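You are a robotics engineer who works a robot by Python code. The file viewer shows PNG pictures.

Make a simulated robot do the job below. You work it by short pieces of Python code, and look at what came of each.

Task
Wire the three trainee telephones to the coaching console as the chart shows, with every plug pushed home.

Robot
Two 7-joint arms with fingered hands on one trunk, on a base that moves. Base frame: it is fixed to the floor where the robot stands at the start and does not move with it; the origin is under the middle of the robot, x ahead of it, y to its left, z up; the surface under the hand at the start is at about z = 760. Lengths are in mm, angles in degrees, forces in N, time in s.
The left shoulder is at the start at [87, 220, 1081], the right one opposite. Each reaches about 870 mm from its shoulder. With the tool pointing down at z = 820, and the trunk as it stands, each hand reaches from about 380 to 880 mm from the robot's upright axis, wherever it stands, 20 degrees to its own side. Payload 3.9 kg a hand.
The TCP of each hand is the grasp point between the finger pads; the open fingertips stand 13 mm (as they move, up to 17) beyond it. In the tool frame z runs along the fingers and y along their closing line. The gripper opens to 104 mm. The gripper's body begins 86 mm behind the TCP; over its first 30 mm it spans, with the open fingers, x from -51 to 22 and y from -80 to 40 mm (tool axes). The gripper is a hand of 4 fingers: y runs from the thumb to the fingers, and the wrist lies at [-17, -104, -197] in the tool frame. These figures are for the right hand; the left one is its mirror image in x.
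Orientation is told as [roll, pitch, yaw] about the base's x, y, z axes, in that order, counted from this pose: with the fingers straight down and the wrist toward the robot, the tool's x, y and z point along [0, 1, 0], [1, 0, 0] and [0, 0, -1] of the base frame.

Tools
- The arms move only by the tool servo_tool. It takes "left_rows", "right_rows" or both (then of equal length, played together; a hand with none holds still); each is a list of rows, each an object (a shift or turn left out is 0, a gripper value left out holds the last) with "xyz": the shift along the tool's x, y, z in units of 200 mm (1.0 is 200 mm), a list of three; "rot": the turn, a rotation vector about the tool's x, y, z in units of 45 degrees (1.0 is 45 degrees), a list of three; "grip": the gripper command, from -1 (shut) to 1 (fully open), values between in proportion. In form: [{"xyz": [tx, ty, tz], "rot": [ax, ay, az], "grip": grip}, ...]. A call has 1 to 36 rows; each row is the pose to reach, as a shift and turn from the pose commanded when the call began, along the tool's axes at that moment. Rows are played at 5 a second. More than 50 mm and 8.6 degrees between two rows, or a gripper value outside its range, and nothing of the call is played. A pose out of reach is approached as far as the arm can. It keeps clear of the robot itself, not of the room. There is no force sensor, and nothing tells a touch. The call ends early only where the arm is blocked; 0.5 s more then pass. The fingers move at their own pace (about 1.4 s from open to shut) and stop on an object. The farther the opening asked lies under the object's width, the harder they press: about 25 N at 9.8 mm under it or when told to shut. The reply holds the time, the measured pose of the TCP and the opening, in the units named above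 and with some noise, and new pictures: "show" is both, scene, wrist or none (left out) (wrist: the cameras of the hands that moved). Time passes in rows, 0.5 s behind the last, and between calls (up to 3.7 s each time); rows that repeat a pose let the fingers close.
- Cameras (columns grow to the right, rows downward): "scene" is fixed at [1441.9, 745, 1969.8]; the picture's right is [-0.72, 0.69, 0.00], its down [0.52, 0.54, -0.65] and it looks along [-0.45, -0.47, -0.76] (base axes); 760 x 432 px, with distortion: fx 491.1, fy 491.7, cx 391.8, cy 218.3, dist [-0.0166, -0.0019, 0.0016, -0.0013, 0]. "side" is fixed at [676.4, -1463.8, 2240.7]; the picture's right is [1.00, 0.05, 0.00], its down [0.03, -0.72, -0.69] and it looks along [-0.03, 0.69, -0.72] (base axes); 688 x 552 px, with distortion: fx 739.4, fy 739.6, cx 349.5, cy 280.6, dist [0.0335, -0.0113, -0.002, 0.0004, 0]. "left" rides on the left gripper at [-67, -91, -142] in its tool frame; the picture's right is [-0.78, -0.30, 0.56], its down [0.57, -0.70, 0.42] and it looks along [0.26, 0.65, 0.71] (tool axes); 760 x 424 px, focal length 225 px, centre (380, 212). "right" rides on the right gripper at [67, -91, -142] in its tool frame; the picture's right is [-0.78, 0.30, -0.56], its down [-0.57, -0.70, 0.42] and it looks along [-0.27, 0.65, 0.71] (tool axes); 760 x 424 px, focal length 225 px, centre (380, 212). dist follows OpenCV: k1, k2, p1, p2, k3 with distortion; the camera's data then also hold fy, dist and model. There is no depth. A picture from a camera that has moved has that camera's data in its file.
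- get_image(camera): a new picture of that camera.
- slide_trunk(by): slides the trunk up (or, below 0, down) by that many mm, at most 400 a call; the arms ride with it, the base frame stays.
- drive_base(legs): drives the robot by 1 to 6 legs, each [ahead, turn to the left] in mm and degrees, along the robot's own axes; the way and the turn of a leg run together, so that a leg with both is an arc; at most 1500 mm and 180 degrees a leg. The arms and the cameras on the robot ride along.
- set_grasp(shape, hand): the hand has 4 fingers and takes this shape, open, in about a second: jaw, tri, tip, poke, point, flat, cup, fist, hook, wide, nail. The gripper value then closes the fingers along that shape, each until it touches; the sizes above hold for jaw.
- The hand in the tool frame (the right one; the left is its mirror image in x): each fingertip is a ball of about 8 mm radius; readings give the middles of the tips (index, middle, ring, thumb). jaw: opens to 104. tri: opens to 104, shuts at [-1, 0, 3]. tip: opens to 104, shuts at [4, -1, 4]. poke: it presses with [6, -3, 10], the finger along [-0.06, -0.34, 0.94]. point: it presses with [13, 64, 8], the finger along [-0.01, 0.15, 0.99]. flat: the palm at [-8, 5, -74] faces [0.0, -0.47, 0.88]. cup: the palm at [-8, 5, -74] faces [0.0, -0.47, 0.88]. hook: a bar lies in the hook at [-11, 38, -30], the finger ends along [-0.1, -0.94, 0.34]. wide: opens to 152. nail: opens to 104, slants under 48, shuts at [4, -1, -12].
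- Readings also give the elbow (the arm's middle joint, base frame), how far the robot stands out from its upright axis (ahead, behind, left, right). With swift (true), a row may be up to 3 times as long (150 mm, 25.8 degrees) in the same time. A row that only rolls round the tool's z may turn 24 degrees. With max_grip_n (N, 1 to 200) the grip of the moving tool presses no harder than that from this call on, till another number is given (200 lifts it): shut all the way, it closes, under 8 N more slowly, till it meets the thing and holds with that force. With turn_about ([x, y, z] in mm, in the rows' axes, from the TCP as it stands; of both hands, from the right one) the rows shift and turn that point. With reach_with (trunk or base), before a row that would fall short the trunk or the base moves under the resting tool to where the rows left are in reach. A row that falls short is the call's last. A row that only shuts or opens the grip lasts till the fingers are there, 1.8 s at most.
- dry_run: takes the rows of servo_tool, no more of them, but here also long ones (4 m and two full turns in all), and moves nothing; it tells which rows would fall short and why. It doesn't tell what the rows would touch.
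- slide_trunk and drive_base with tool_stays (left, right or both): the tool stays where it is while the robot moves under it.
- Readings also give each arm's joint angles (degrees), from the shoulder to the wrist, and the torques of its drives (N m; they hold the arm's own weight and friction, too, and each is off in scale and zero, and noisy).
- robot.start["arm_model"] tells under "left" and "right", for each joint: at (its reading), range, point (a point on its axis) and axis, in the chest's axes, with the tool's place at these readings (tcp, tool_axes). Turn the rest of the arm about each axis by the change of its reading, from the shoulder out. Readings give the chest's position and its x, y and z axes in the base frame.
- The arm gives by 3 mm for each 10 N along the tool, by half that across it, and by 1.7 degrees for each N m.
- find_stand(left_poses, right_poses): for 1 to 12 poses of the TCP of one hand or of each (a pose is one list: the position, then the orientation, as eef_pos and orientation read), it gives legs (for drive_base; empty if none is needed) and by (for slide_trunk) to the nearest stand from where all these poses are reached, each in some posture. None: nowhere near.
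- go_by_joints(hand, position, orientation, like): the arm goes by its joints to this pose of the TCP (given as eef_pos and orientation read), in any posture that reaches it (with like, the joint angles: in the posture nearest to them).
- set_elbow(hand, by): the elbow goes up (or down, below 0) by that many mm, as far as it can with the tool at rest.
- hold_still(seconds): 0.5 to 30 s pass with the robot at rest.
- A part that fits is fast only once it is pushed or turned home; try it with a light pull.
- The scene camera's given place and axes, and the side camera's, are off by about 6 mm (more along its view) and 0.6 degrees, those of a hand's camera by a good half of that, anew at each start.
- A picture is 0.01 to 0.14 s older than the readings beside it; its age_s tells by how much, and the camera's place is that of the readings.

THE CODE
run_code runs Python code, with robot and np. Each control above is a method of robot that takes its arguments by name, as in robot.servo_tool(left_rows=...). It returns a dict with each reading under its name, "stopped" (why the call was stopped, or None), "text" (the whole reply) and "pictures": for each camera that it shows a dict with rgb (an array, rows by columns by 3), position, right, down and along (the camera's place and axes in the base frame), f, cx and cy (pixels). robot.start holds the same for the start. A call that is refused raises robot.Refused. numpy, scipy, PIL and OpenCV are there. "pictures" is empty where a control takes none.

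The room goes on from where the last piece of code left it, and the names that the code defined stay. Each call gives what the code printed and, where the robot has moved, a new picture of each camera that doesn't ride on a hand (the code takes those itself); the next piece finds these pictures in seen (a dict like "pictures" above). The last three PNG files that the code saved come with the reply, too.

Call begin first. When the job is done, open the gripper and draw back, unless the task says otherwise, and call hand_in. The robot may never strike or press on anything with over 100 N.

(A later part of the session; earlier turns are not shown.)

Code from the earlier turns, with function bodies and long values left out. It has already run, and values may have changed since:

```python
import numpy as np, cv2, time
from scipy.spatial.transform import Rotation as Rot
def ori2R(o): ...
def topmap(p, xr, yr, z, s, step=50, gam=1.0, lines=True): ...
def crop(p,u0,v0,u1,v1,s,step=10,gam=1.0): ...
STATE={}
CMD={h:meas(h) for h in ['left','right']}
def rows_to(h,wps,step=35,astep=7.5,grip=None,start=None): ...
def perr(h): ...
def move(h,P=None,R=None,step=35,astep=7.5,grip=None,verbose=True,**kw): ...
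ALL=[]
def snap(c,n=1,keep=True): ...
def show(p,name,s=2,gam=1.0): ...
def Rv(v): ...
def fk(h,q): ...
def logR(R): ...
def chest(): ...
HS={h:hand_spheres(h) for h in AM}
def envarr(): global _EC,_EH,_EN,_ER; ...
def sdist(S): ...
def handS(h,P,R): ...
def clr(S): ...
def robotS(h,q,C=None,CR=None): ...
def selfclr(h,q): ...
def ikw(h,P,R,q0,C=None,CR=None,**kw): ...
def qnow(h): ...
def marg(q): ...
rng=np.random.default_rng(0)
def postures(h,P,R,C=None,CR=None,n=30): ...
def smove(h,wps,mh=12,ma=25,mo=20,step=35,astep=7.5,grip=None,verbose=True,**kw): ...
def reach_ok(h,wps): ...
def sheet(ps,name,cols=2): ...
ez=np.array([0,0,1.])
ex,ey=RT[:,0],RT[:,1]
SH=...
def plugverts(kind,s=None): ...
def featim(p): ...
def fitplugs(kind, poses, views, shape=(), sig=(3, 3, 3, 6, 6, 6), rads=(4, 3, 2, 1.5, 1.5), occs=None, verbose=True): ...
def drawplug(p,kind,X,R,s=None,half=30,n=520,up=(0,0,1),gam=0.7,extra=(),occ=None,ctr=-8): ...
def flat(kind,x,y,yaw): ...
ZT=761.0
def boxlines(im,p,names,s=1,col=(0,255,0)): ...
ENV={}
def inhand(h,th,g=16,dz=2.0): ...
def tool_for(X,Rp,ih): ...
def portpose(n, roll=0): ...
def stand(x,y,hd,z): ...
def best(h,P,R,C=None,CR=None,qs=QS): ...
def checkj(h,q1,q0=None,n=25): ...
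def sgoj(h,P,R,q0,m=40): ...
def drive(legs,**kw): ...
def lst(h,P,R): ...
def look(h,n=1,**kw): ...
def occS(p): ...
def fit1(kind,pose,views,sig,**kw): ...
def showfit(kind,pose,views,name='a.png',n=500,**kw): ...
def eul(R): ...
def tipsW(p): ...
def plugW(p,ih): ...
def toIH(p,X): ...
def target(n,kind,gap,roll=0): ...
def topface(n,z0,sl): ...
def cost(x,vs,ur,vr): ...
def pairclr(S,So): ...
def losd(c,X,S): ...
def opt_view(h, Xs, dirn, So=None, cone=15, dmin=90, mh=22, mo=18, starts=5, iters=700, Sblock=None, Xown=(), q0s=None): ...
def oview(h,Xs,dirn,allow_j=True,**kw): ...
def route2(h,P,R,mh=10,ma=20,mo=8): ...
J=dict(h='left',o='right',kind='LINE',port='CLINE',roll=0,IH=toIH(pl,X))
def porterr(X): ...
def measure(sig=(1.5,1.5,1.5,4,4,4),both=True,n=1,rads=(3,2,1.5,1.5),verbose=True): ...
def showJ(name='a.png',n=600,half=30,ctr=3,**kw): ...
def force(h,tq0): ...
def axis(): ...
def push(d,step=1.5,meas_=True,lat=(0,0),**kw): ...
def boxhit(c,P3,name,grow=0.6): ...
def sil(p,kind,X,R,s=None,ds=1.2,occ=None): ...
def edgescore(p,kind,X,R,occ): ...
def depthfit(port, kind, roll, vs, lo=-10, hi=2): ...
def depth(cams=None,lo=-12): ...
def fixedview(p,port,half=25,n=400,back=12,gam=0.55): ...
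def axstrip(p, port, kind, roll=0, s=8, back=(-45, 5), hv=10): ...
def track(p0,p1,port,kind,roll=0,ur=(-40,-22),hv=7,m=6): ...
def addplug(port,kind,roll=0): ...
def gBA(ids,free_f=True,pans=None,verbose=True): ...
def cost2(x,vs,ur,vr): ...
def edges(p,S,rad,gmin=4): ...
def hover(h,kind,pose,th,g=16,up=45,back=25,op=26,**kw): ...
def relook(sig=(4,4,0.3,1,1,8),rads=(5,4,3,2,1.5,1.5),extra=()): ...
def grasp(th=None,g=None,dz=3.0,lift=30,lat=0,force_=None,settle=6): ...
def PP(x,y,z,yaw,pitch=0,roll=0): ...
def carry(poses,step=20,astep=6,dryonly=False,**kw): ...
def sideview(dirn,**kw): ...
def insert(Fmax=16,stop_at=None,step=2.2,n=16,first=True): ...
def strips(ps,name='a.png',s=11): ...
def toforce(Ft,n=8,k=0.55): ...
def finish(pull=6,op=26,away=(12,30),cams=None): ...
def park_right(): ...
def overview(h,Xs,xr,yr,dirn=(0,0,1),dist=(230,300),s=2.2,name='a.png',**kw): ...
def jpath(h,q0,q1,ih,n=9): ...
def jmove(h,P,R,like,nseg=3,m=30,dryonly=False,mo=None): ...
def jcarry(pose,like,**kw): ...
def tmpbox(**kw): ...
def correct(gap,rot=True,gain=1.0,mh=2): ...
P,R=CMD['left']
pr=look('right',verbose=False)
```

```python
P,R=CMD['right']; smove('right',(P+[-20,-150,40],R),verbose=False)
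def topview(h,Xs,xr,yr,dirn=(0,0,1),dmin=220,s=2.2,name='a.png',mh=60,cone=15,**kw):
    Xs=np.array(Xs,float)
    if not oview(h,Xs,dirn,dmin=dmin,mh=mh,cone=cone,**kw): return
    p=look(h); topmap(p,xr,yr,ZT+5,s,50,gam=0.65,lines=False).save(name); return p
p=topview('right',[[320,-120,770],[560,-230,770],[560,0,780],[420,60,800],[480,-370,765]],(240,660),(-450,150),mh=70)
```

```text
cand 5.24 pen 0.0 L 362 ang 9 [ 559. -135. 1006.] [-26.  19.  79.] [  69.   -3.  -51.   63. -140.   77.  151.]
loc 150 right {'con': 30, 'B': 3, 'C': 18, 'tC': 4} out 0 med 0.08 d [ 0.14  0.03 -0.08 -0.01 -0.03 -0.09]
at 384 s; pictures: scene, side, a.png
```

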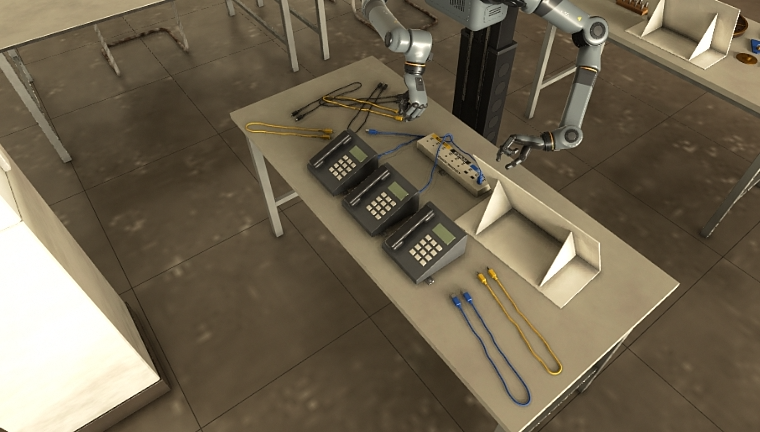

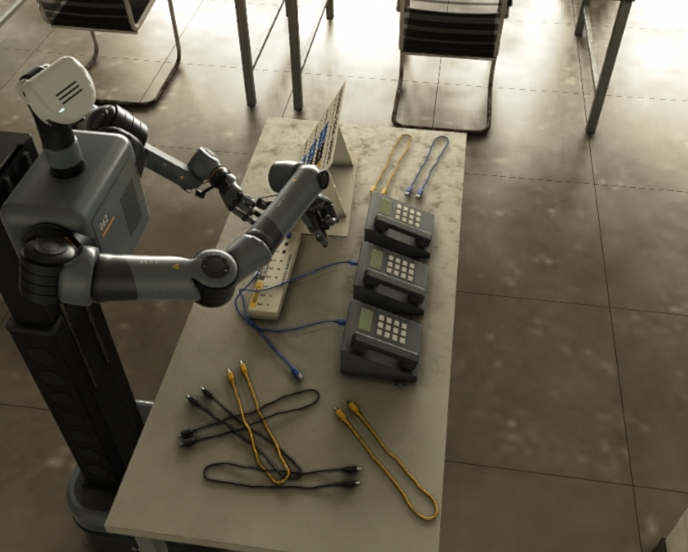

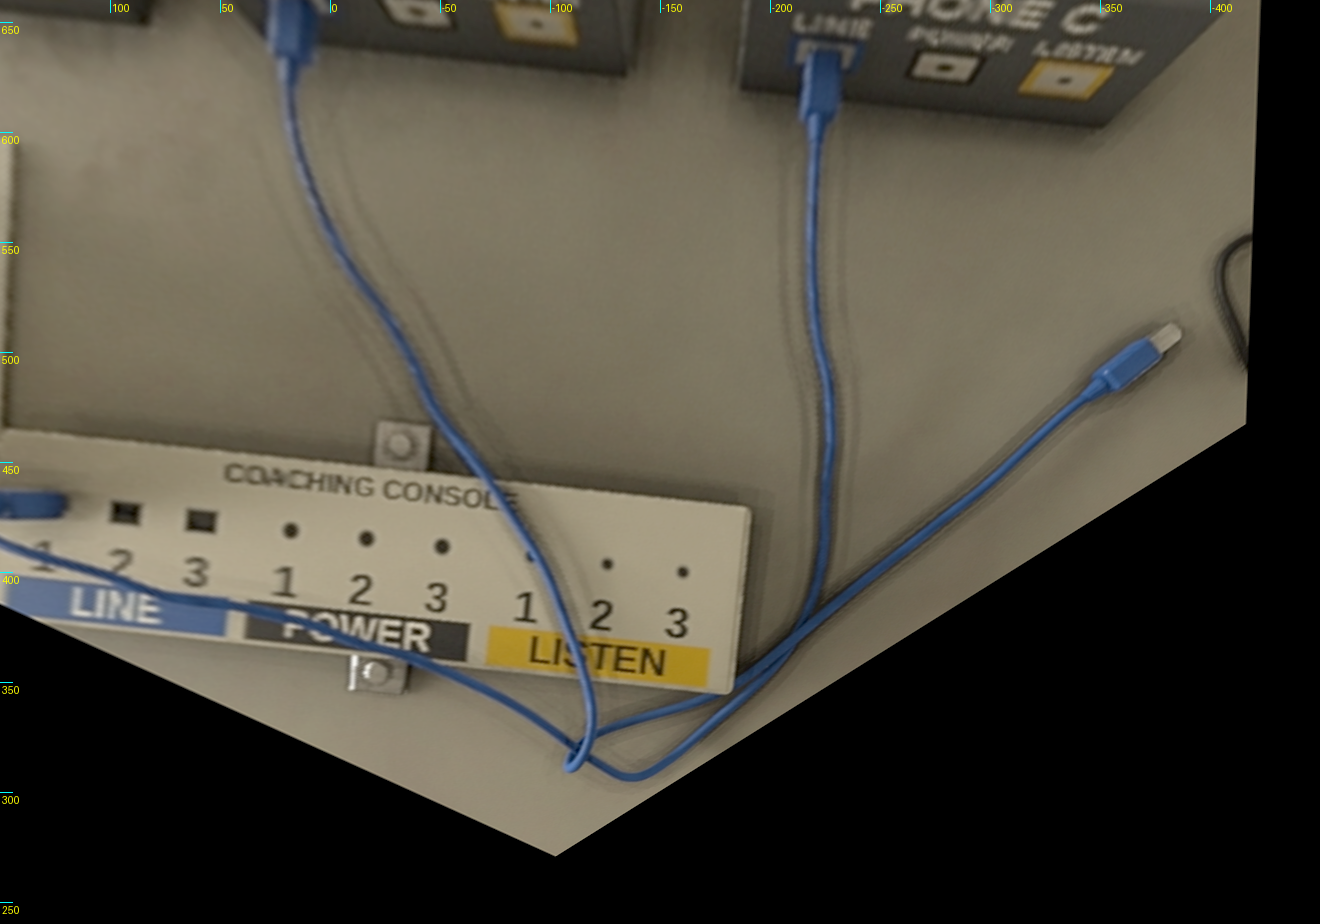

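```python
def home_right(): 
    P,R=CMD['right']; jmove('right',[500,-700,1120],ori2R([0,0,10]),[31,100,-27,120,100,-44,18],nseg=1,m=40)
P,R=CMD['right']; smove('right',(P+[-40,-380,80],R),verbose=False)
home_right()
P,R=CMD['left']; smove('left',(P+[0,-60,110],R),verbose=False)
PLa=flat('LINE',501,-372,-48); P,R=tool_for(*PLa,inhand('left',33))
QP=[80,20,-112,105,-130,82,20]
jmove('left',P+[-20,30,170],R,QP,nseg=3)
hover('left','LINE',PLa,33)
```

```text
jmove [([24.0, 116.0, -28.0, 131.0, 91.0, -37.0, 27.0], ((259.6, 2, 'hsC'), 506, 225))]
goj right None [-0.7 -0.3  1.2] [0.26 0.25 0.1 ] [25.5, 115.8, -29.5, 130.7, 91.3, -37.6, 27.2]
jmove [([-24.0, 53.0, -4.0, 87.0, -44.0, 98.0, -14.0], ((41.1, 37, 'bLINE1'), 517, 166)), ([31.0, 74.0, -52.0, 102.0, -71.0, 82.0, -40.0], ((32.0, 37, 'bLINE1'), 502, 203)), ([97.0, 34.0, -110.0, 119.0, -129.0, 83.0, 11.0], ((116.7, 3, 'console'), 261, 118))]
goj left None [ 0.93 -0.57  0.07] [-0.23 -0.04 -0.22] [-23.7, 53.4, -4.3, 86.9, -43.4, 98.2, -14.1]
goj left None [ 0.38 -0.4   0.67] [ 0.05 -0.17  0.03] [31.2, 74.1, -52.6, 102.8, -71.0, 82.2, -39.8]
goj left None [-0.38  0.37 -0.74] [-0.26 -0.12 -0.17] [96.6, 34.4, -108.9, 119.1, -129.7, 83.8, 10.9]
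loc 151 left {'con': 19, 'B': 7, 'C': 27} out 0 med 0.09 d [-0.23 -0.07 -0.21 -0.01  0.07 -0.01]
fit LINE [(151, 46, 78)] dx [-0.31  2.5  -0.08  1.1   0.06 -1.75] sd [0.27 0.14 0.3  0.95 0.98 0.6 ] {}
plug [ 502.38 -370.34  766.55] [  1.1    0.08 -49.75] q [  82.6   20.8 -115.9  100.6 -140.6   78.9   14.9]
at 402 s; pictures: scene, side, a.png
```

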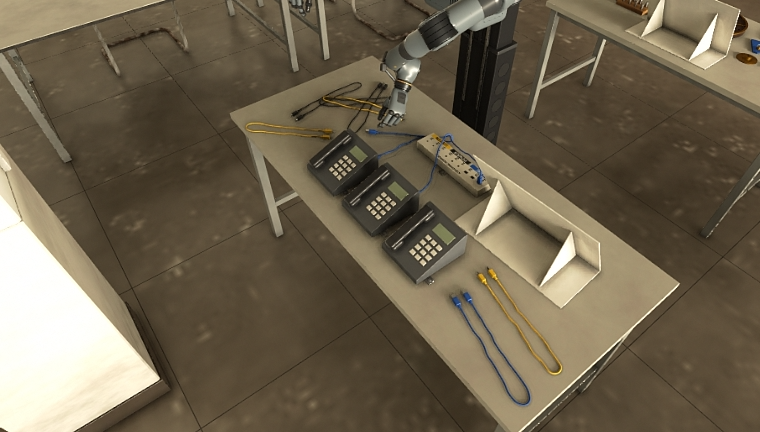

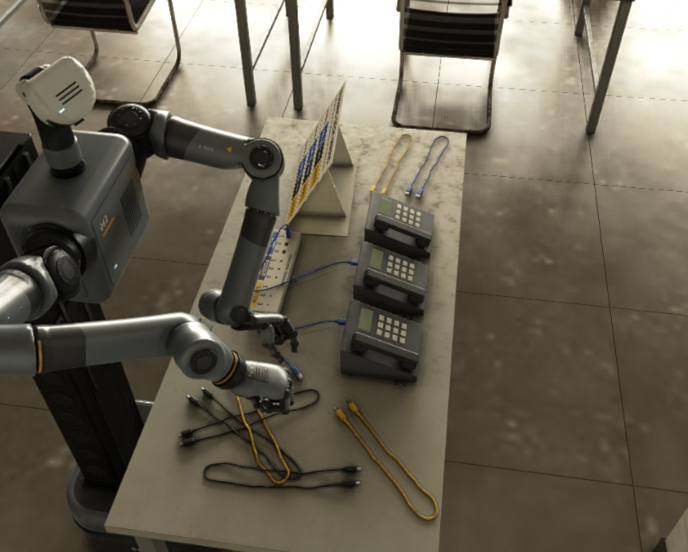

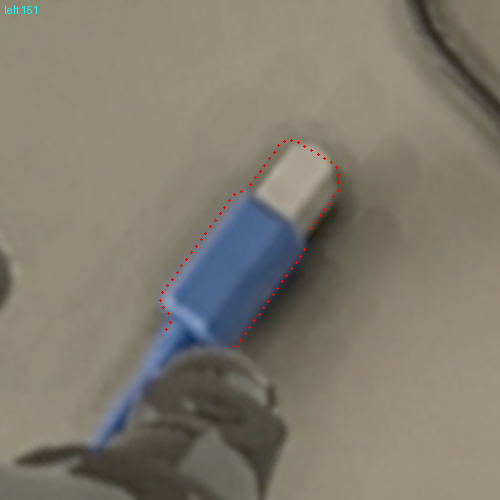

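```python
ims=[]
for roll,hz in ((0,5.65),(90,7.3)):
    X=fit1('LINE',(np.array([502,-371,ZT+hz]),Rv([0,0,-49])@Rv([roll,0,0])),[ALL[150],ALL[151]],(3,1,1,8,2,2)); print(roll,X[0],eul(X[1]))
    ims+=[drawplug(p,'LINE',*X,n=400,occ=occS(p),up=X[1][:,0]*0.3+ez) for p in (ALL[150],ALL[151])]
sheet(ims,'a.png',4); X90=X
```

```text
fit LINE [(150, 31, 92), (151, 47, 82)] dx [ 1.02  0.83 -0.29  8.16  0.68 -1.54] sd [0.24 0.05 0.21 1.73 0.87 0.28] {}
0 [ 503.06 -371.43  766.2 ] [  8.15   0.79 -50.49]
fit LINE [(150, 63, 87), (151, 47, 77)] dx [-0.94  0.44 -0.41  1.96 -3.31  0.31] sd [0.15 0.2  0.05 0.85 0.2  0.71] {}
90 [ 501.16 -370.46  768.79] [ 91.96  -0.25 -52.31]
at 402 s; pictures: a.png
```

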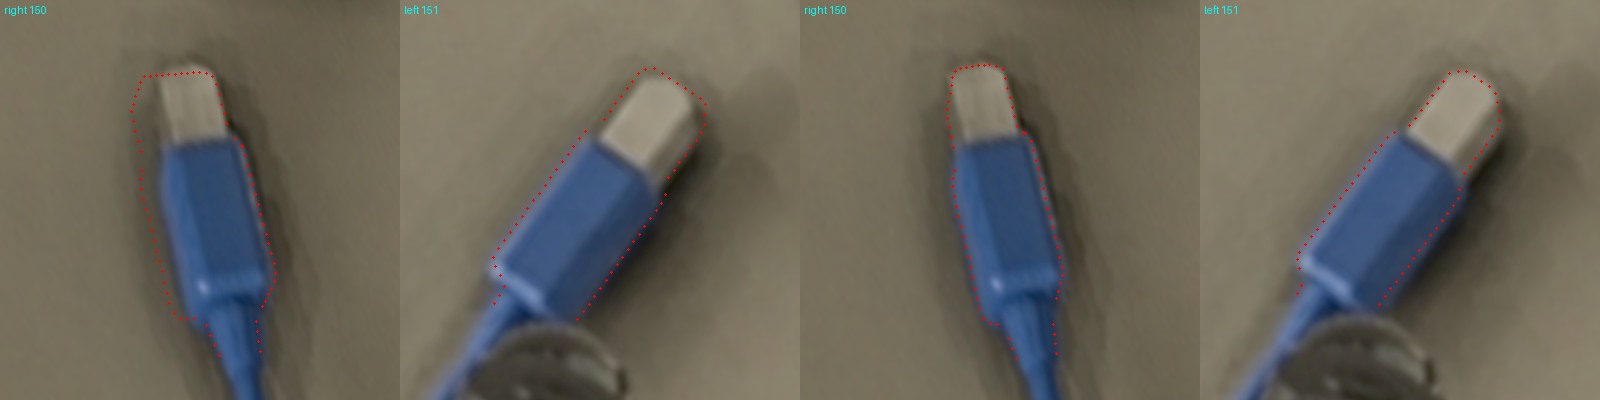

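```python
def handS_at(h,P,R,w):
    s=HS[h].copy(); d=(w-12.7)/2
    s[:5,1]+=d*np.array([1,.9,.8,.6,.4]); s[8:13,1]-=d*np.array([1,.9,.8,.6,.4])
    return np.c_[P+s[:,:3]@R.T,s[:,3]]
addplug('LINE3','LINE')
for g,dep,w,dz in [(20,4,10.2,3.5),(20,6,10.2,3.5),(20,8,10.2,3.5),(20,6,15,3.5),(16,4,10.2,3.5),(32.5,12.5,7,0),(32.5,12.5,7,2),(18,12.5,10.2,3.5)]:
    S=handS_at('left',*tool_for(*target('LINE2','LINE',-dep),inhand('left',33,g,dz)),w); D=sdist(S)
    print(g,dep,w,{n:(D[:,_EN.index(n)].min().round(1),int(D[:,_EN.index(n)].argmin())) for n in ('pLINE1','bLINE1','pLINE3','bLINE3')})
ENV.pop('pLINE3');ENV.pop('bLINE3');envarr()
ih=inhand('left',33,16,1.5); P,R=tool_for(*portpose('LINE3',90),ih); print(clr(handS('left',P,R))); lst('left',P,R)
for pose in [PP(750,-330,1250,-30,-45),PP(720,-380,1200,-35,-45),PP(700,-330,1230,-35,-55),PP(760,-300,1200,-25,-30)]:
    print(pose[0]); lst('left',*tool_for(*pose,ih))
```

```text
20 4 10.2 {'pLINE1': (np.float64(1.8), 9), 'bLINE1': (np.float64(4.5), 9), 'pLINE3': (np.float64(0.6), 1), 'bLINE3': (np.float64(1.7), 1)}
20 6 10.2 {'pLINE1': (np.float64(0.7), 9), 'bLINE1': (np.float64(4.5), 9), 'pLINE3': (np.float64(-1.0), 1), 'bLINE3': (np.float64(1.7), 1)}
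20 8 10.2 {'pLINE1': (np.float64(-0.2), 9), 'bLINE1': (np.float64(4.5), 9), 'pLINE3': (np.float64(-2.3), 1), 'bLINE3': (np.float64(1.7), 1)}
20 6 15 {'pLINE1': (np.float64(-0.8), 9), 'bLINE1': (np.float64(3.0), 9), 'pLINE3': (np.float64(-1.7), 1), 'bLINE3': (np.float64(-0.2), 1)}
16 4 10.2 {'pLINE1': (np.float64(-0.2), 9), 'bLINE1': (np.float64(4.5), 9), 'pLINE3': (np.float64(-2.3), 1), 'bLINE3': (np.float64(1.7), 1)}
32.5 12.5 7 {'pLINE1': (np.float64(4.9), 9), 'bLINE1': (np.float64(3.3), 10), 'pLINE3': (np.float64(3.9), 1), 'bLINE3': (np.float64(-0.3), 2)}
32.5 12.5 7 {'pLINE1': (np.float64(5.2), 9), 'bLINE1': (np.float64(4.8), 9), 'pLINE3': (np.float64(4.0), 1), 'bLINE3': (np.float64(1.5), 2)}
18 12.5 10.2 {'pLINE1': (np.float64(-0.6), 9), 'bLINE1': (np.float64(5.0), 9), 'pLINE3': (np.float64(-3.4), 1), 'bLINE3': (np.float64(2.0), 1)}
(8.0, 0, 'console')
    37 104.0 68 [-29.  27. -26. 101. -70. -69.  56.]
    24 104.2 88 [ -23.   42.  -27.  120.  129.   82. -137.]
    21 103.0 94 [ -6.  57. -61. 105. -42. -94.  74.]
    12 103.0 94 [   9.   64.  -62.  118.  152.  102. -115.]
[ 750. -330. 1250.]
    26 387.8 208 [ 111.   51. -100.   98. -138.   73.   16.]
    23 222.8 135 [ 43.  12. -32.  99. -24. -85. 149.]
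    22 395.2 164 [ 131.   40. -125.   95. -125.   60.   30.]
    21 349.7 230 [ 101.   54. -103.  111.   28.  -79. -151.]
[ 720. -380. 1200.]
    26 351.0 200 [ 113.   43. -121.  112.   29.  -73. -134.]
    23 188.6 71 [ 32.  -0. -31.  98. -36. -76. 144.]
    20 349.2 208 [ 108.   44.  -99.  100. -144.   75.   22.]
    17 289.2 232 [  86.   47.  -94.  110.   16.  -83. -155.]
[ 700. -330. 1230.]
    25 312.8 220 [  93.   57. -104.  119.    8.  -82. -140.]
    16 359.0 200 [ 119.   50. -131.  120.   17.  -75. -120.]
    10 356.3 210 [ 110.   53. -103.  112. -154.   77.   34.]
    6 181.2 87 [ 26.  10. -15. 119. 158.  72. -48.]
[ 760. -300. 1200.]
    39 382.8 207 [ 111.   49. -102.   90. -125.   74.    3.]
    28 334.5 232 [  95.   51.  -82.   92. -136.   83.   -5.]
    17 228.8 181 [ 50.  24. -40.  97.  -5. -98. 153.]
    16 383.0 209 [ 112.   50. -115.  108.   48.  -74. -156.]
at 402 s; pictures: none, as the robot has not moved
```

```python
LW=dict(W=14.6,H=11.3,wn=11.8,hn=7.8); LN=dict(W=11.3,H=14.6,wn=7.8,hn=11.8)
SH['LINE'].update(LN)
J['pose']=fit1('LINE',flat('LINE',501.5,-370.5,-51),[ALL[150],ALL[151]],(2,2,0.3,1,1,4)); print(J['pose'][0],eul(J['pose'][1]))
grasp()
```

```text
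fit LINE [(150, 51, 85), (151, 48, 77)] dx [-0.17 -0.06  0.21  0.16 -0.37 -1.56] sd [0.15 0.06 0.17 0.69 0.63 0.21] {}
[ 501.09 -370.61  768.59] [  0.16  -0.37 -52.56]
down: off [ 0.3  -0.96  0.41] perr [ 0.96 -0.89  0.39] F [ 0.8 -1.  -5.6]
closed 4.2 [ -6.5   7.7   4.    1.9 -12.1   2.2]
fit LINE [(153, 41, 71)] dx [ 0.37 -0.99 -0.11  2.81 -0.16 -2.14] sd [0.23 0.39 0.87 1.52 2.38 1.04] {}
held 5.8 [ -7.7   8.2   4.4  -1.  -11.9   3.7] tips in plug [array([-14.5,  10.6,   1.3]), array([-14.4, -10.6,   2.1])] [  2.88  -0.22 -54.61]
at 415 s; pictures: scene, side, a.png
```

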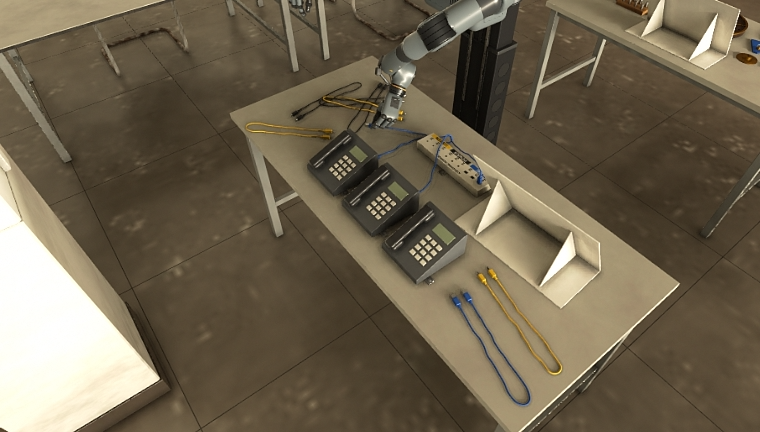

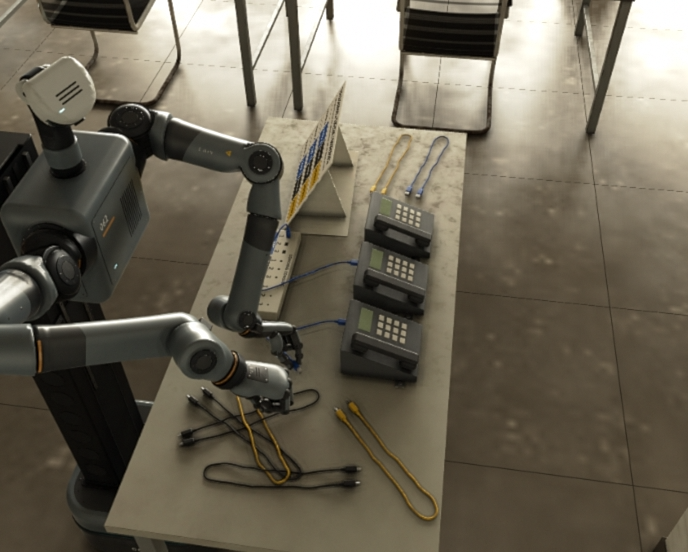

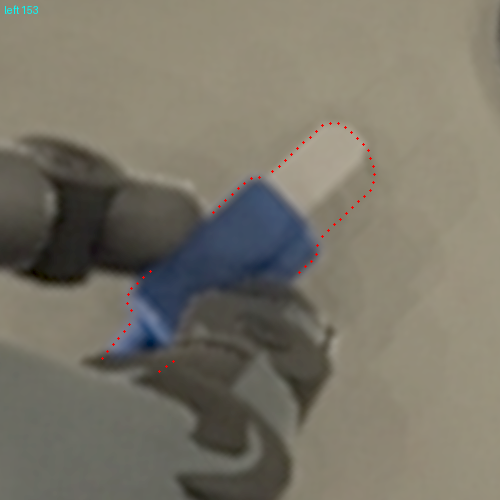

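```python
carry([PP(510,-320,920,-45,-15),PP(530,-240,1050,-30,-30),PP(610,-240,1130,-22,-35)],step=20)
show(snap('scene'),'a.png',1) if False else None
def scenecrop(name='b.png'):
    a=robot.get_image(camera='scene')['pictures']['scene']; b=robot.get_image(camera='side')['pictures']['side']
    sheet([np.array(crop(a,330,60,530,260,4,50,gam=0.75)),np.array(crop(b,190,200,390,400,4,50,gam=0.75))],name,2)
scenecrop()
```

```text
left at [592.8, -233.0, 1121.7] [-66.5, 18.1, 76.1] err [-0.26 -0.11  1.44] [-0.02  0.07 -0.01] q [107.7, 60.4, -106.1, 126.4, -136.3, 88.2, 32.1] gap 5.8
   clr (46.9, 0, 'table') (196.4, 9, 'table') now arm (375.4, 5, 'chart')
at 420 s; pictures: scene, side, b.png
```

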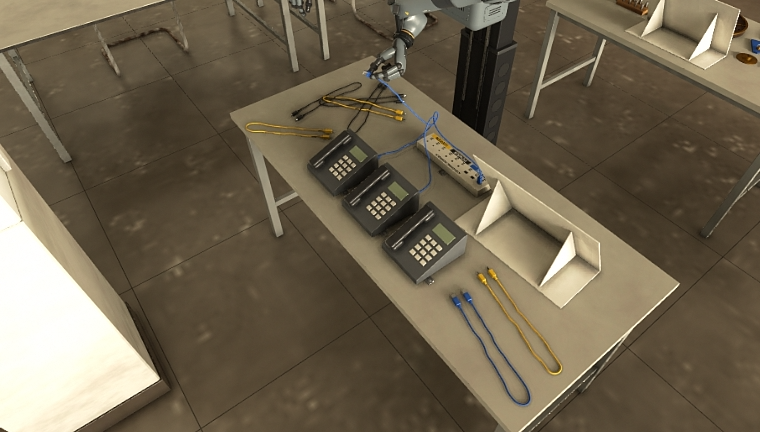

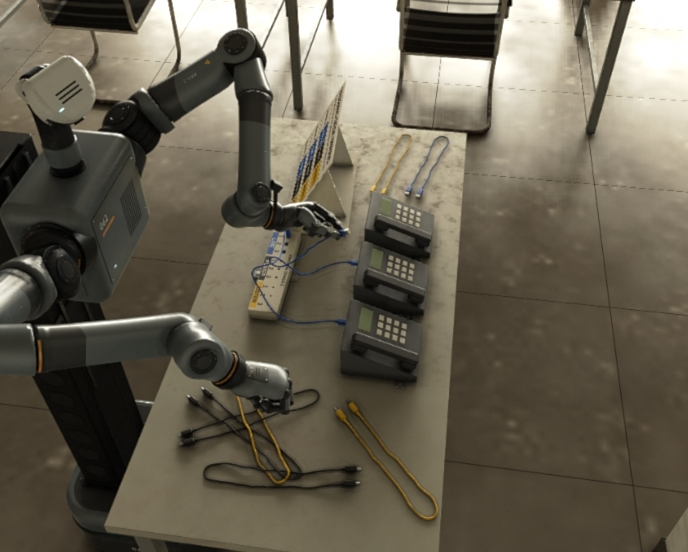

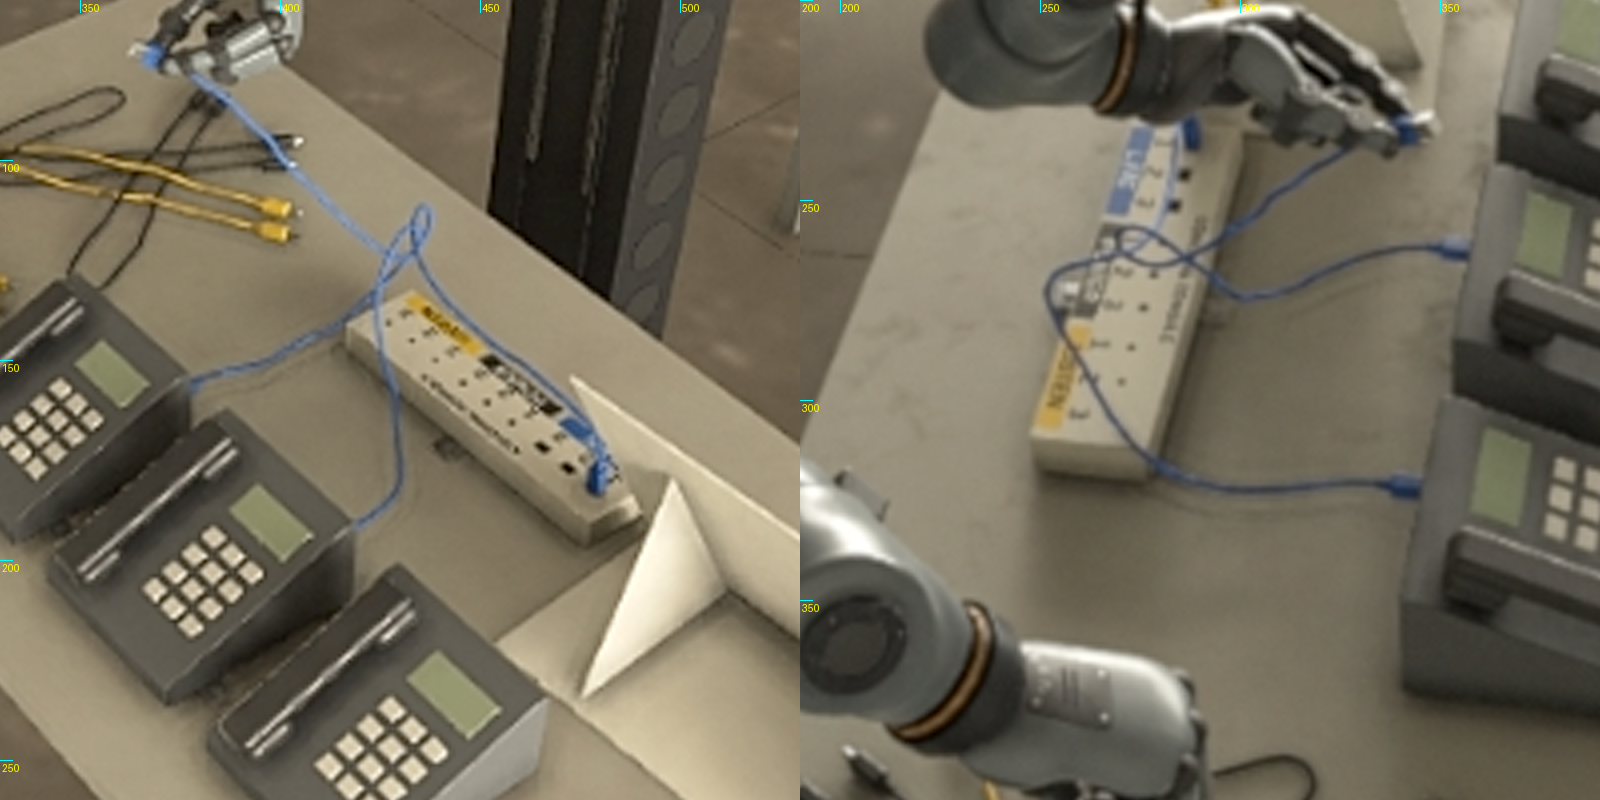

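```python
tq=np.array(STATE['left_joint torques'])
for pose in (PP(720,-280,1110,-22,-30),PP(790,-310,1080,-25,-25)):
    carry([pose],step=15,verbose=False); print(perr('left'),STATE['left_fingertips'][3],qnow('left'))
scenecrop()
```

```text
(array([-0.34, -1.  , -0.4 ]), array([ 0.03,  0.17, -0.12])) [-1.0, -11.9, 3.7] [ 103.5   48.9 -104.    98.6 -130.9   76.9   17.3]
(array([-0.88, -0.89, -0.4 ]), array([0.07, 0.32, 0.05])) [-1.0, -11.9, 3.7] [  98.2   38.9 -101.8   76.  -126.9   68.     2.4]
at 424 s; pictures: scene, side, b.png
```

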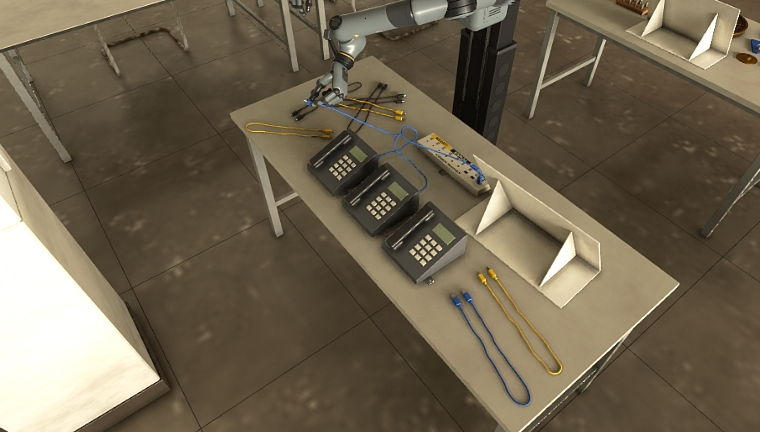

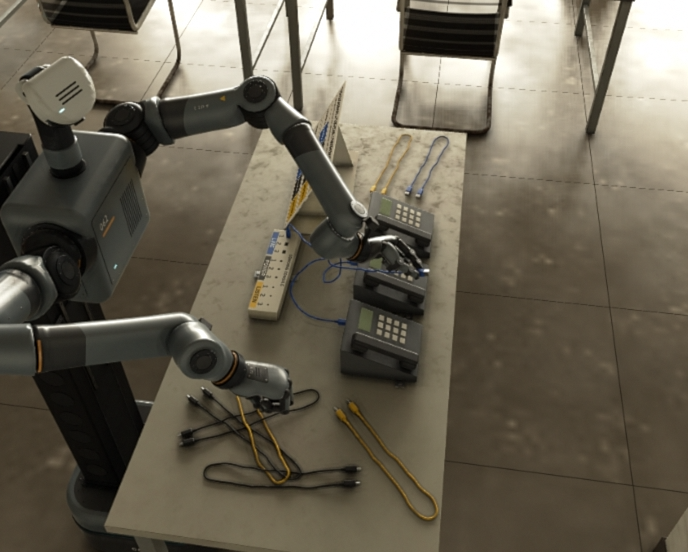

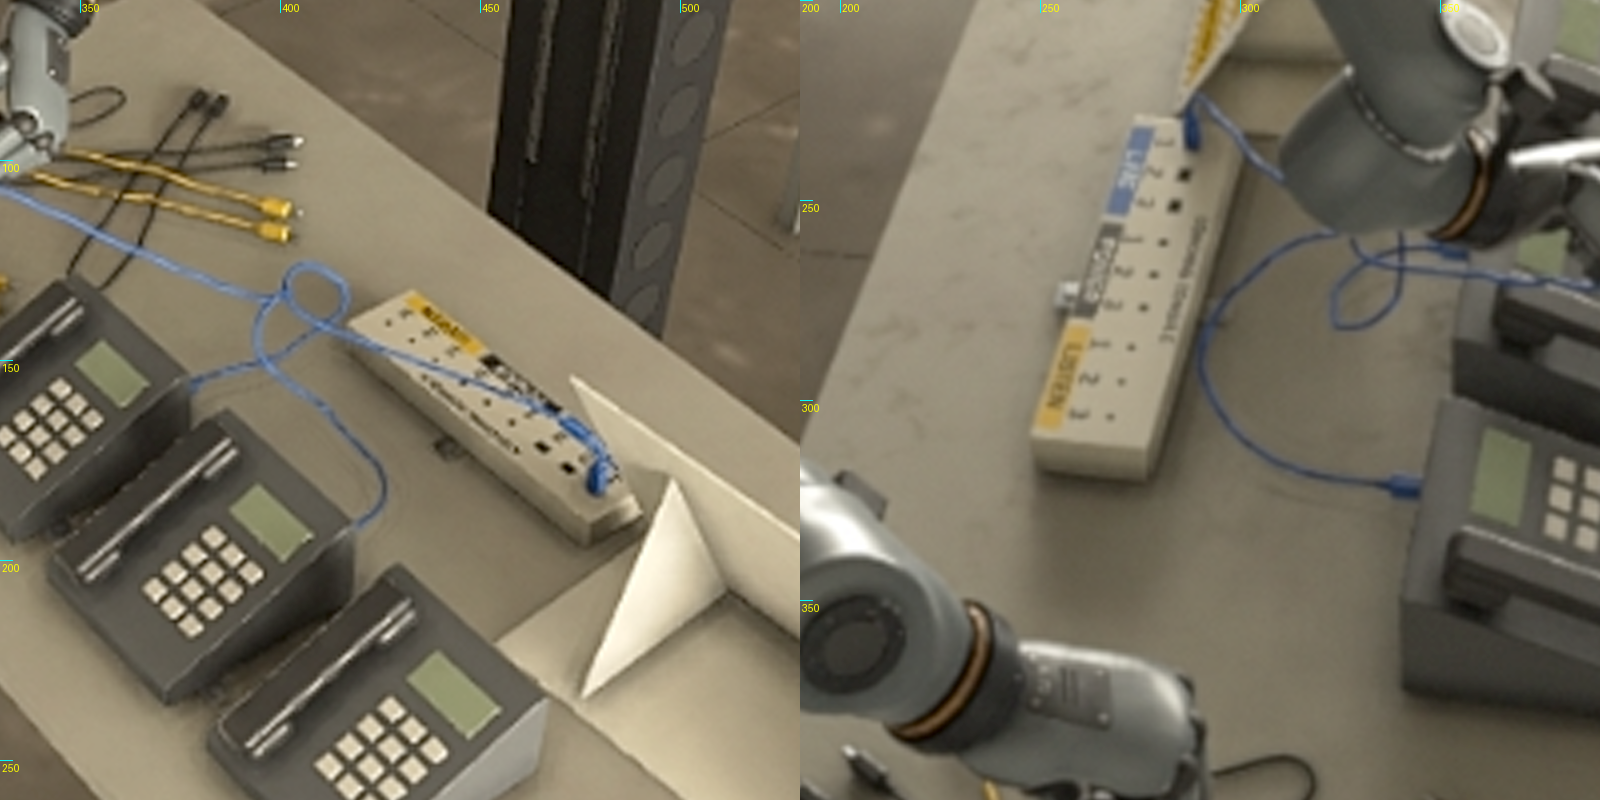

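```python
carry([PP(700,-400,1030,-40,-20),PP(600,-450,930,-60,-10),PP(570,-440,860,-65,0)],step=15)
scenecrop()
```

```text
left at [562.6, -421.9, 862.9] [-31.3, 10.2, 41.8] err [ 1.09 -0.7   0.34] [ 0.03  0.01 -0.19] q [90.3, 21.7, -111.3, 87.2, -132.3, 59.7, -10.8] gap 5.4
   clr (41.0, 15, 'phC') (211.8, 9, 'hsC') now arm (211.9, 9, 'hsC')
at 429 s; pictures: scene, side, b.png
```

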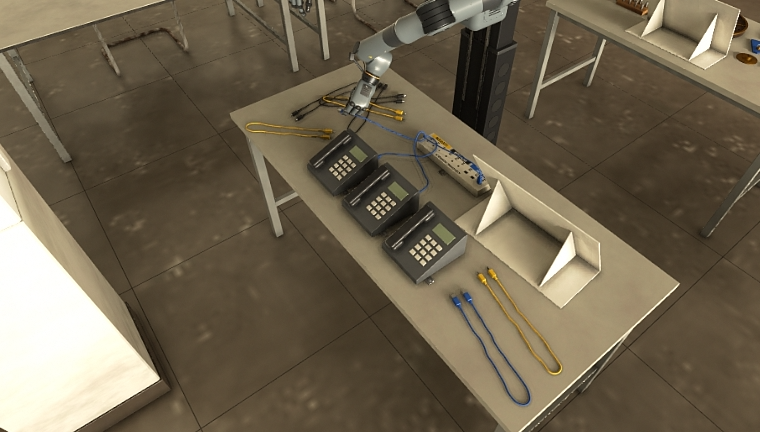

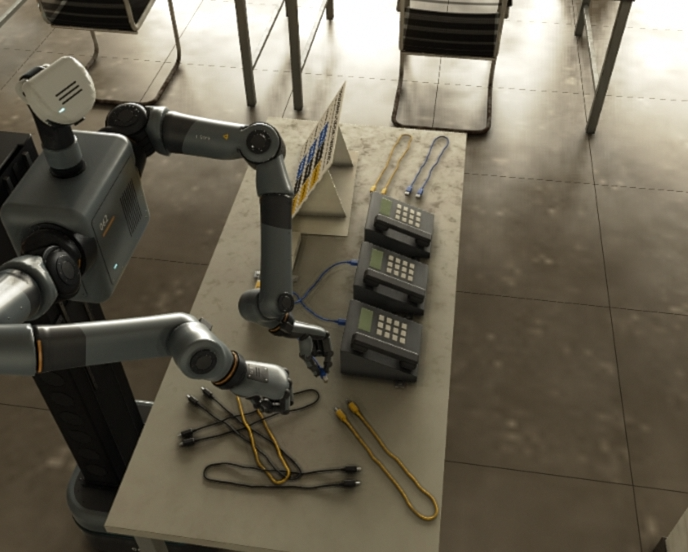

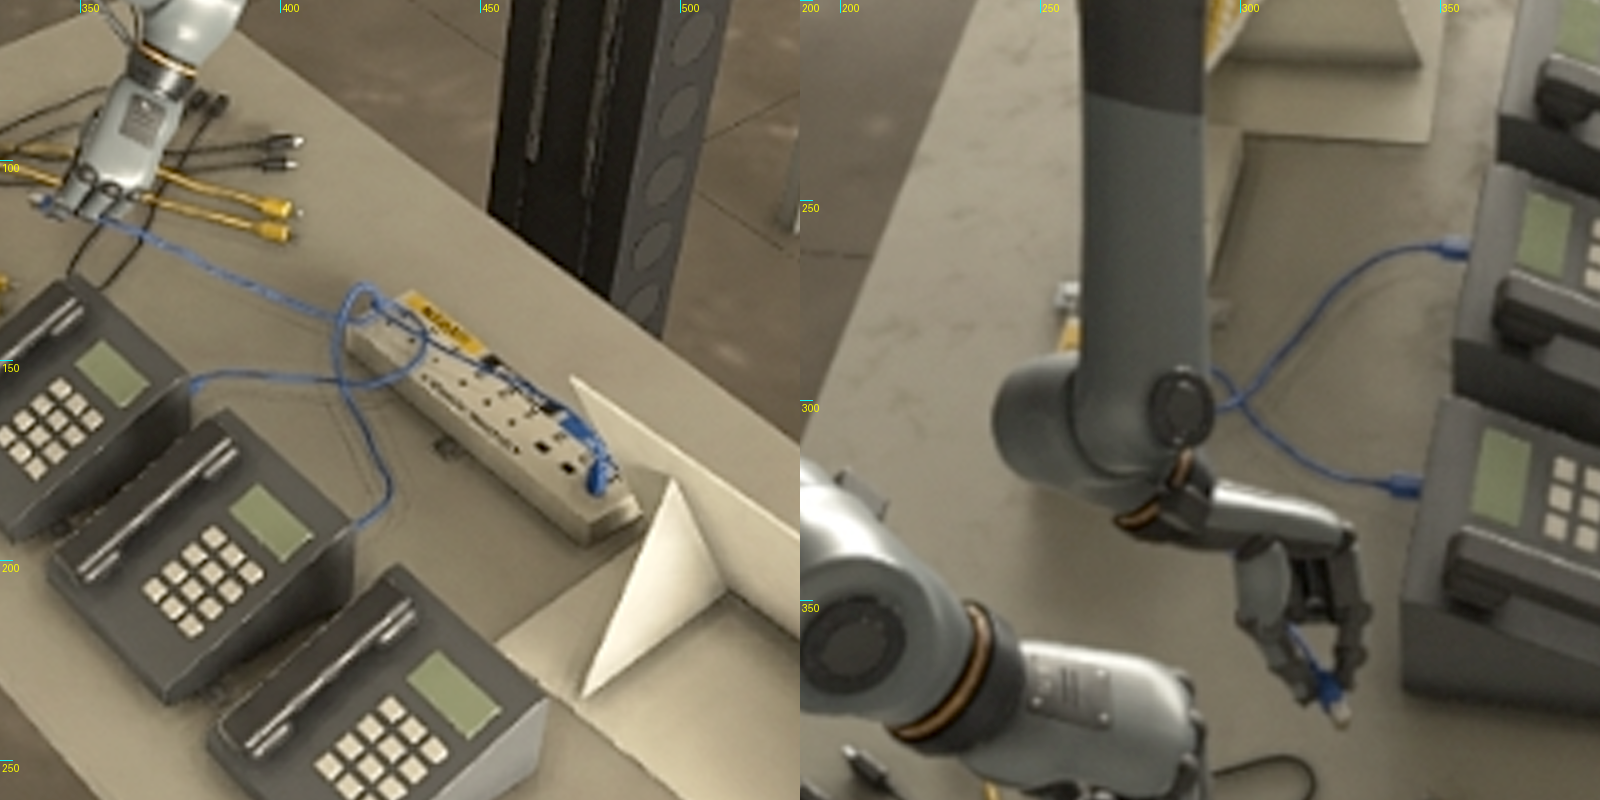

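```python
J.update(port='LINE3',roll=90)
carry([PP(520,-380,950,-70,0)],verbose=False)
Rn=portpose('LINE3',90)[1]
jcarry((np.array([400,-130,960.]),Rn),[10,50,-55,120,-60,-70,60],dryonly=True)
for m,ca,sc,q in postures('left',*tool_for(np.array([380,-60,950.]),Rn,J['IH']))[:6]: print(round(m),round(sc),q.round())
for m,ca,sc,q in postures('left',*tool_for(np.array([360,40,850.]),Rn,J['IH']))[:6]: print(round(m),round(sc),q.round())
```

```text
jmove [([93.0, 51.0, -140.0, 89.0, -144.0, -61.0, 45.0], ((63.7, 4, 'hsC'), 249, 178)), ([19.0, 63.0, -84.0, 98.0, -119.0, -83.0, 73.0], ((1.9, 37, 'console'), 385, 79)), ([-6.0, 25.0, -56.0, 121.0, -68.0, -113.0, 34.0], ((3.5, 37, 'console'), 341, -1))]
7 43 [ 109.   16. -140.  127. -110.  100.  -45.]
2 43 [ 118.    3. -145.  126. -100.   87.  -41.]
10 2 [ -19.   36.  -49.  129.  -66. -105.   40.]
12 -1 [ -20.   34.  -47.  128.  -68. -103.   39.]
13 -3 [ -21.   33.  -47.  128.  -69. -102.   38.]
16 -13 [-26.  26. -43. 128. -73. -95.  36.]
27 40 [-33.  44. -37. 117. -63. -87.  62.]
26 40 [-32.  46. -39. 117. -62. -89.  63.]
26 38 [-40.  32. -28. 116. -72. -76.  57.]
26 38 [-40.  31. -28. 116. -72. -75.  57.]
22 33 [-44.  23. -23. 115. -78. -68.  55.]
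16 40 [-21.  58. -52. 119. -52. -99.  70.]
at 431 s; pictures: scene, side
```

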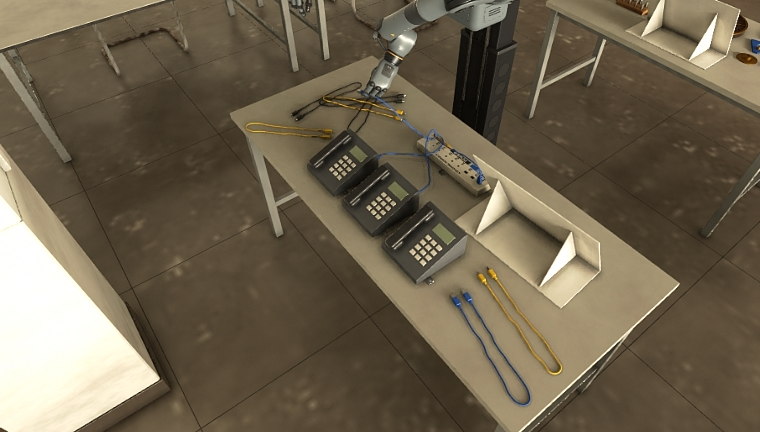

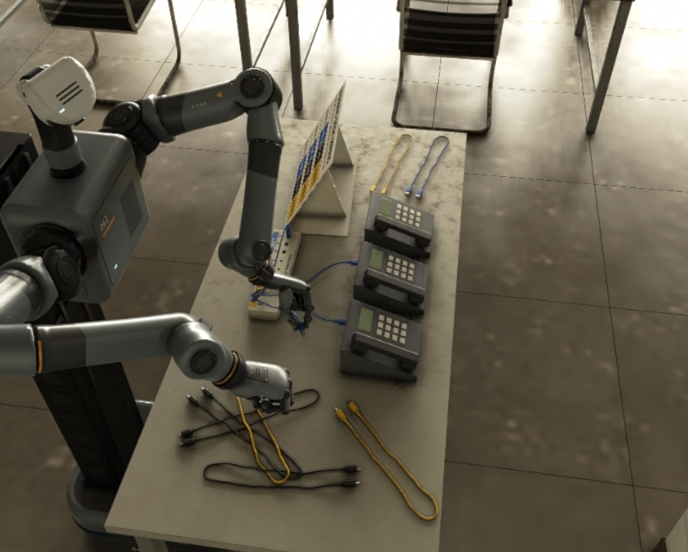

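```python
def fastcheck(h,wps,q0=None,start=None,So=None):
    q=qnow(h) if q0 is None else q0; nh=len(HS[h]); C,CR=chest(); sc=1e9; tot=0
    for P,R in rows_to(h,wps,45,12,start=start):
        q1,e=ikw(h,P,R,q,C,CR,it=12,marg=4)
        if e>1.5: return -1000,q,0
        tot+=np.abs(q1-q).max(); q=q1; S=robotS(h,q,C,CR); D=sdist(S)
        sc=min(sc,D[:nh].min(),D[nh:].min()-15,selfclr(h,q),pairclr(S,So),marg(q)*3+10)
        if sc<0: return sc,q,0
    return sc,q,tot
def plan_turn(h,P,R,ih,mids,tries=60,want=40,after=(),spread=25):
    # mids: list of wished places of the held point on the way
    o='left' if h=='right' else 'right'; So=robotS(o,qnow(o)); C,CR=chest(); q0=qnow(h); P=np.array(P,float); out=[]
    goals=[g[3] for g in postures(h,P,R,n=24) if g[0]>8 and g[2]>15]
    if not goals: print('no goal posture'); return None
    for k in range(tries):
        qg=goals[rng.integers(len(goals))]; w=[]
        for i,m in enumerate(mids):
            t=(i+1)/(len(mids)+1)
            Ri=CR@fk(h,q0+(qg-q0)*t)[1] if k%3 else CMD[h][1]@Rot.from_rotvec(logR(CMD[h][1].T@R)*t).as_matrix()
            Ri=Rot.from_rotvec(rng.normal(size=3)*0.2*(k>5)).as_matrix()@Ri
            w.append((np.array(m,float)+rng.normal(size=3)*spread*np.array([1,1,0.5])*(k>5)-Ri@ih[0],Ri))
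        w.append((P,R)); sc,q,tot=fastcheck(h,w,So=So)
        if sc>0 and after:
            s2,_,_=fastcheck(h,list(after),q,(P,R),So)
            if s2==-1000: continue
        if sc>0: out.append((min(sc,want)-tot*0.03,sc,tot,q,w))
    out.sort(key=lambda a:-a[0])
    for _,sc,tot,q,w in out[:8]:
        if reach_ok(h,w+list(after)): print('turn: clr %.0f travel %.0f'%(sc,tot),q.round(),len(out)); return w
    print('no turn',len(out)); return None
def turn(pose,mids,after=(),**kw):
    h=J['h']; w=plan_turn(h,*tool_for(*pose,J['IH']),J['IH'],mids,after=[tool_for(*a,J['IH']) for a in after],**kw)
    if w is None: raise RuntimeError('no turn')
    return w
t0=time.time()
w=turn((np.array([385,35,900.]),Rn),[[480,-200,980],[430,-50,970]],after=[(np.array([375,45,850.]),Rn),target('LINE3','LINE',15,90)],tries=120); print(time.time()-t0)
for P,R in w: print((P+R@J['IH'][0]).round(),(R@J['IH'][1])[:,0],(R@J['IH'][1])[:,2])
```

```text
no turn 3
Traceback (most recent call last):
  File "code92", line 37, in <module>
    w=turn((np.array([385,35,900.]),Rn),[[480,-200,980],[430,-50,970]],after=[(np.array([375,45,850.]),Rn),target('LINE3','LINE',15,90)],tries=120); print(time.time()-t0)
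  File "code92", line 34, in turn
    if w is None: raise RuntimeError('no turn')
                  ^^^^^^^^^^^^^^^^^^^^^^^^^^^^^
RuntimeError: no turn
at 432 s; pictures: scene, side
```

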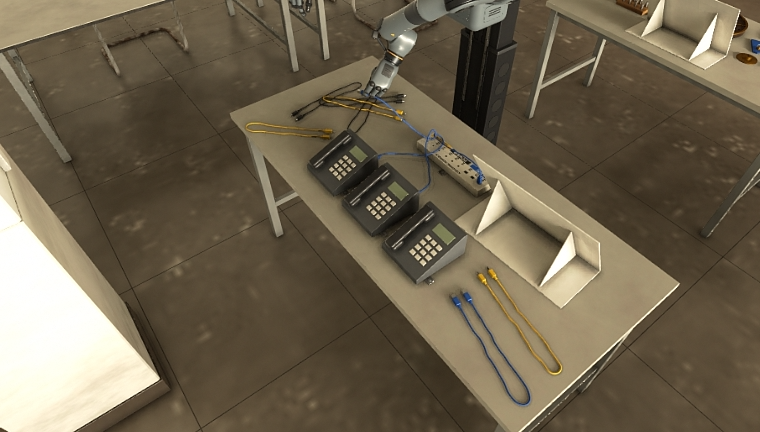

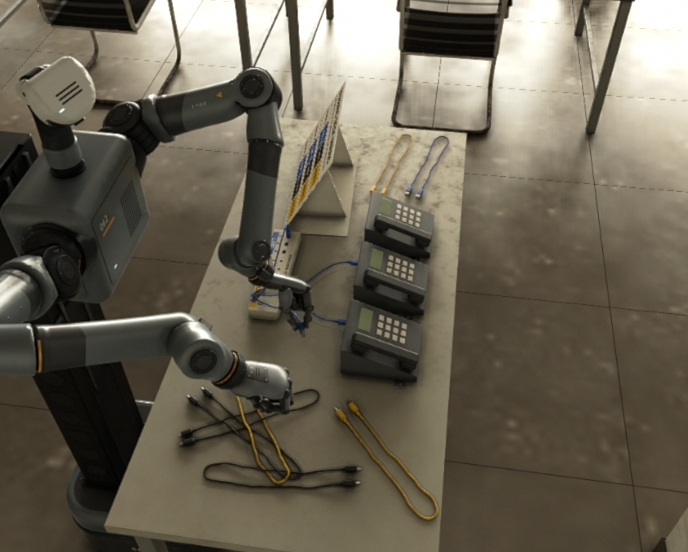

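```python
drive([[-130,0]],tool_stays='left')
print(STATE['left_eef_pos'],qnow('left'))
w=turn((np.array([385,35,900.]),Rn),[[480,-200,980],[430,-50,970]],after=[(np.array([375,45,850.]),Rn),target('LINE3','LINE',15,90)],tries=120)
for P,R in w: print((P+R@J['IH'][0]).round(),(R@J['IH'][1])[:,0],(R@J['IH'][1])[:,2])
```

```text
drive None [-100.6, -301.9, -6.0] [-100.8, -302.7, 1274.1]
[515.7, -361.1, 951.7] [  99.6   37.  -113.1   88.5 -120.6   47.2  -30.5]
turn: clr 28 travel 227 [  96.   44. -141.  111. -141.   96.  -71.] 60
[ 518. -174.  980.] [-0.21 -0.96 -0.18] [-0.05 -0.17  0.98]
[421. -62. 975.] [ 0.28 -0.62 -0.73] [-0.26 -0.78  0.57]
[385.  35. 900.] [-0. -0. -1.] [-0.11 -0.99 -0.  ]
at 435 s; pictures: scene, side
```

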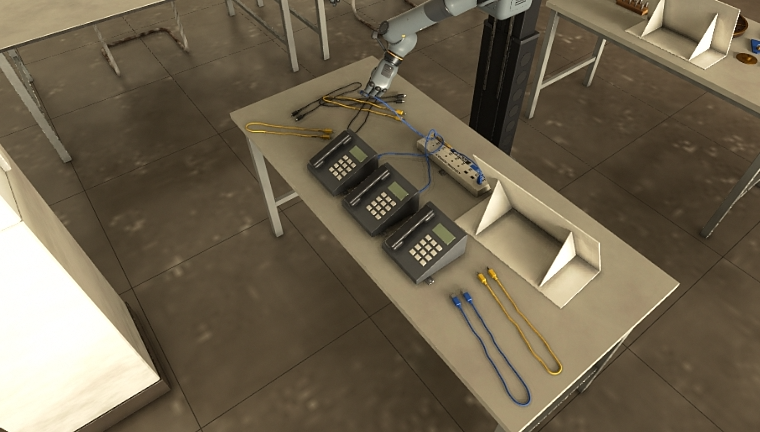

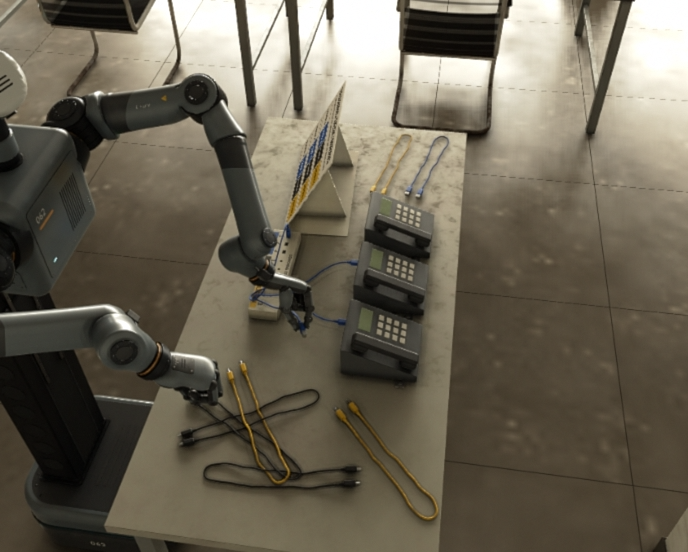

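```python
smove('left',w,step=20,astep=6); scenecrop(); print(STATE['left_fingertips'])
pl=look('left'); show(pl,'a.png',1.3)
```

```text
left at [383.7, 31.4, 921.9] [55.8, -16.8, 4.3] err [-1.28 -1.03  1.27] [ 0.22 -0.08 -0.23] q [91.4, 51.0, -133.7, 113.2, -148.1, 100.4, -77.2] gap 4.7
   clr (93.5, 0, 'bLINE1') (213.8, 9, 'console') now arm (214.6, 9, 'console')
[[-8.2, 9.8, 5.6], [11.0, -2.5, -57.3], [30.6, -3.8, -63.3], [-1.8, -12.1, 3.4]]
loc 154 left {'con': 20, 'A': 19, 'B': 18} out 3 med 0.11 d [-0.6  -0.   -0.09  0.02  0.07 -0.04]
at 441 s; pictures: scene, side, b.png, a.png
```

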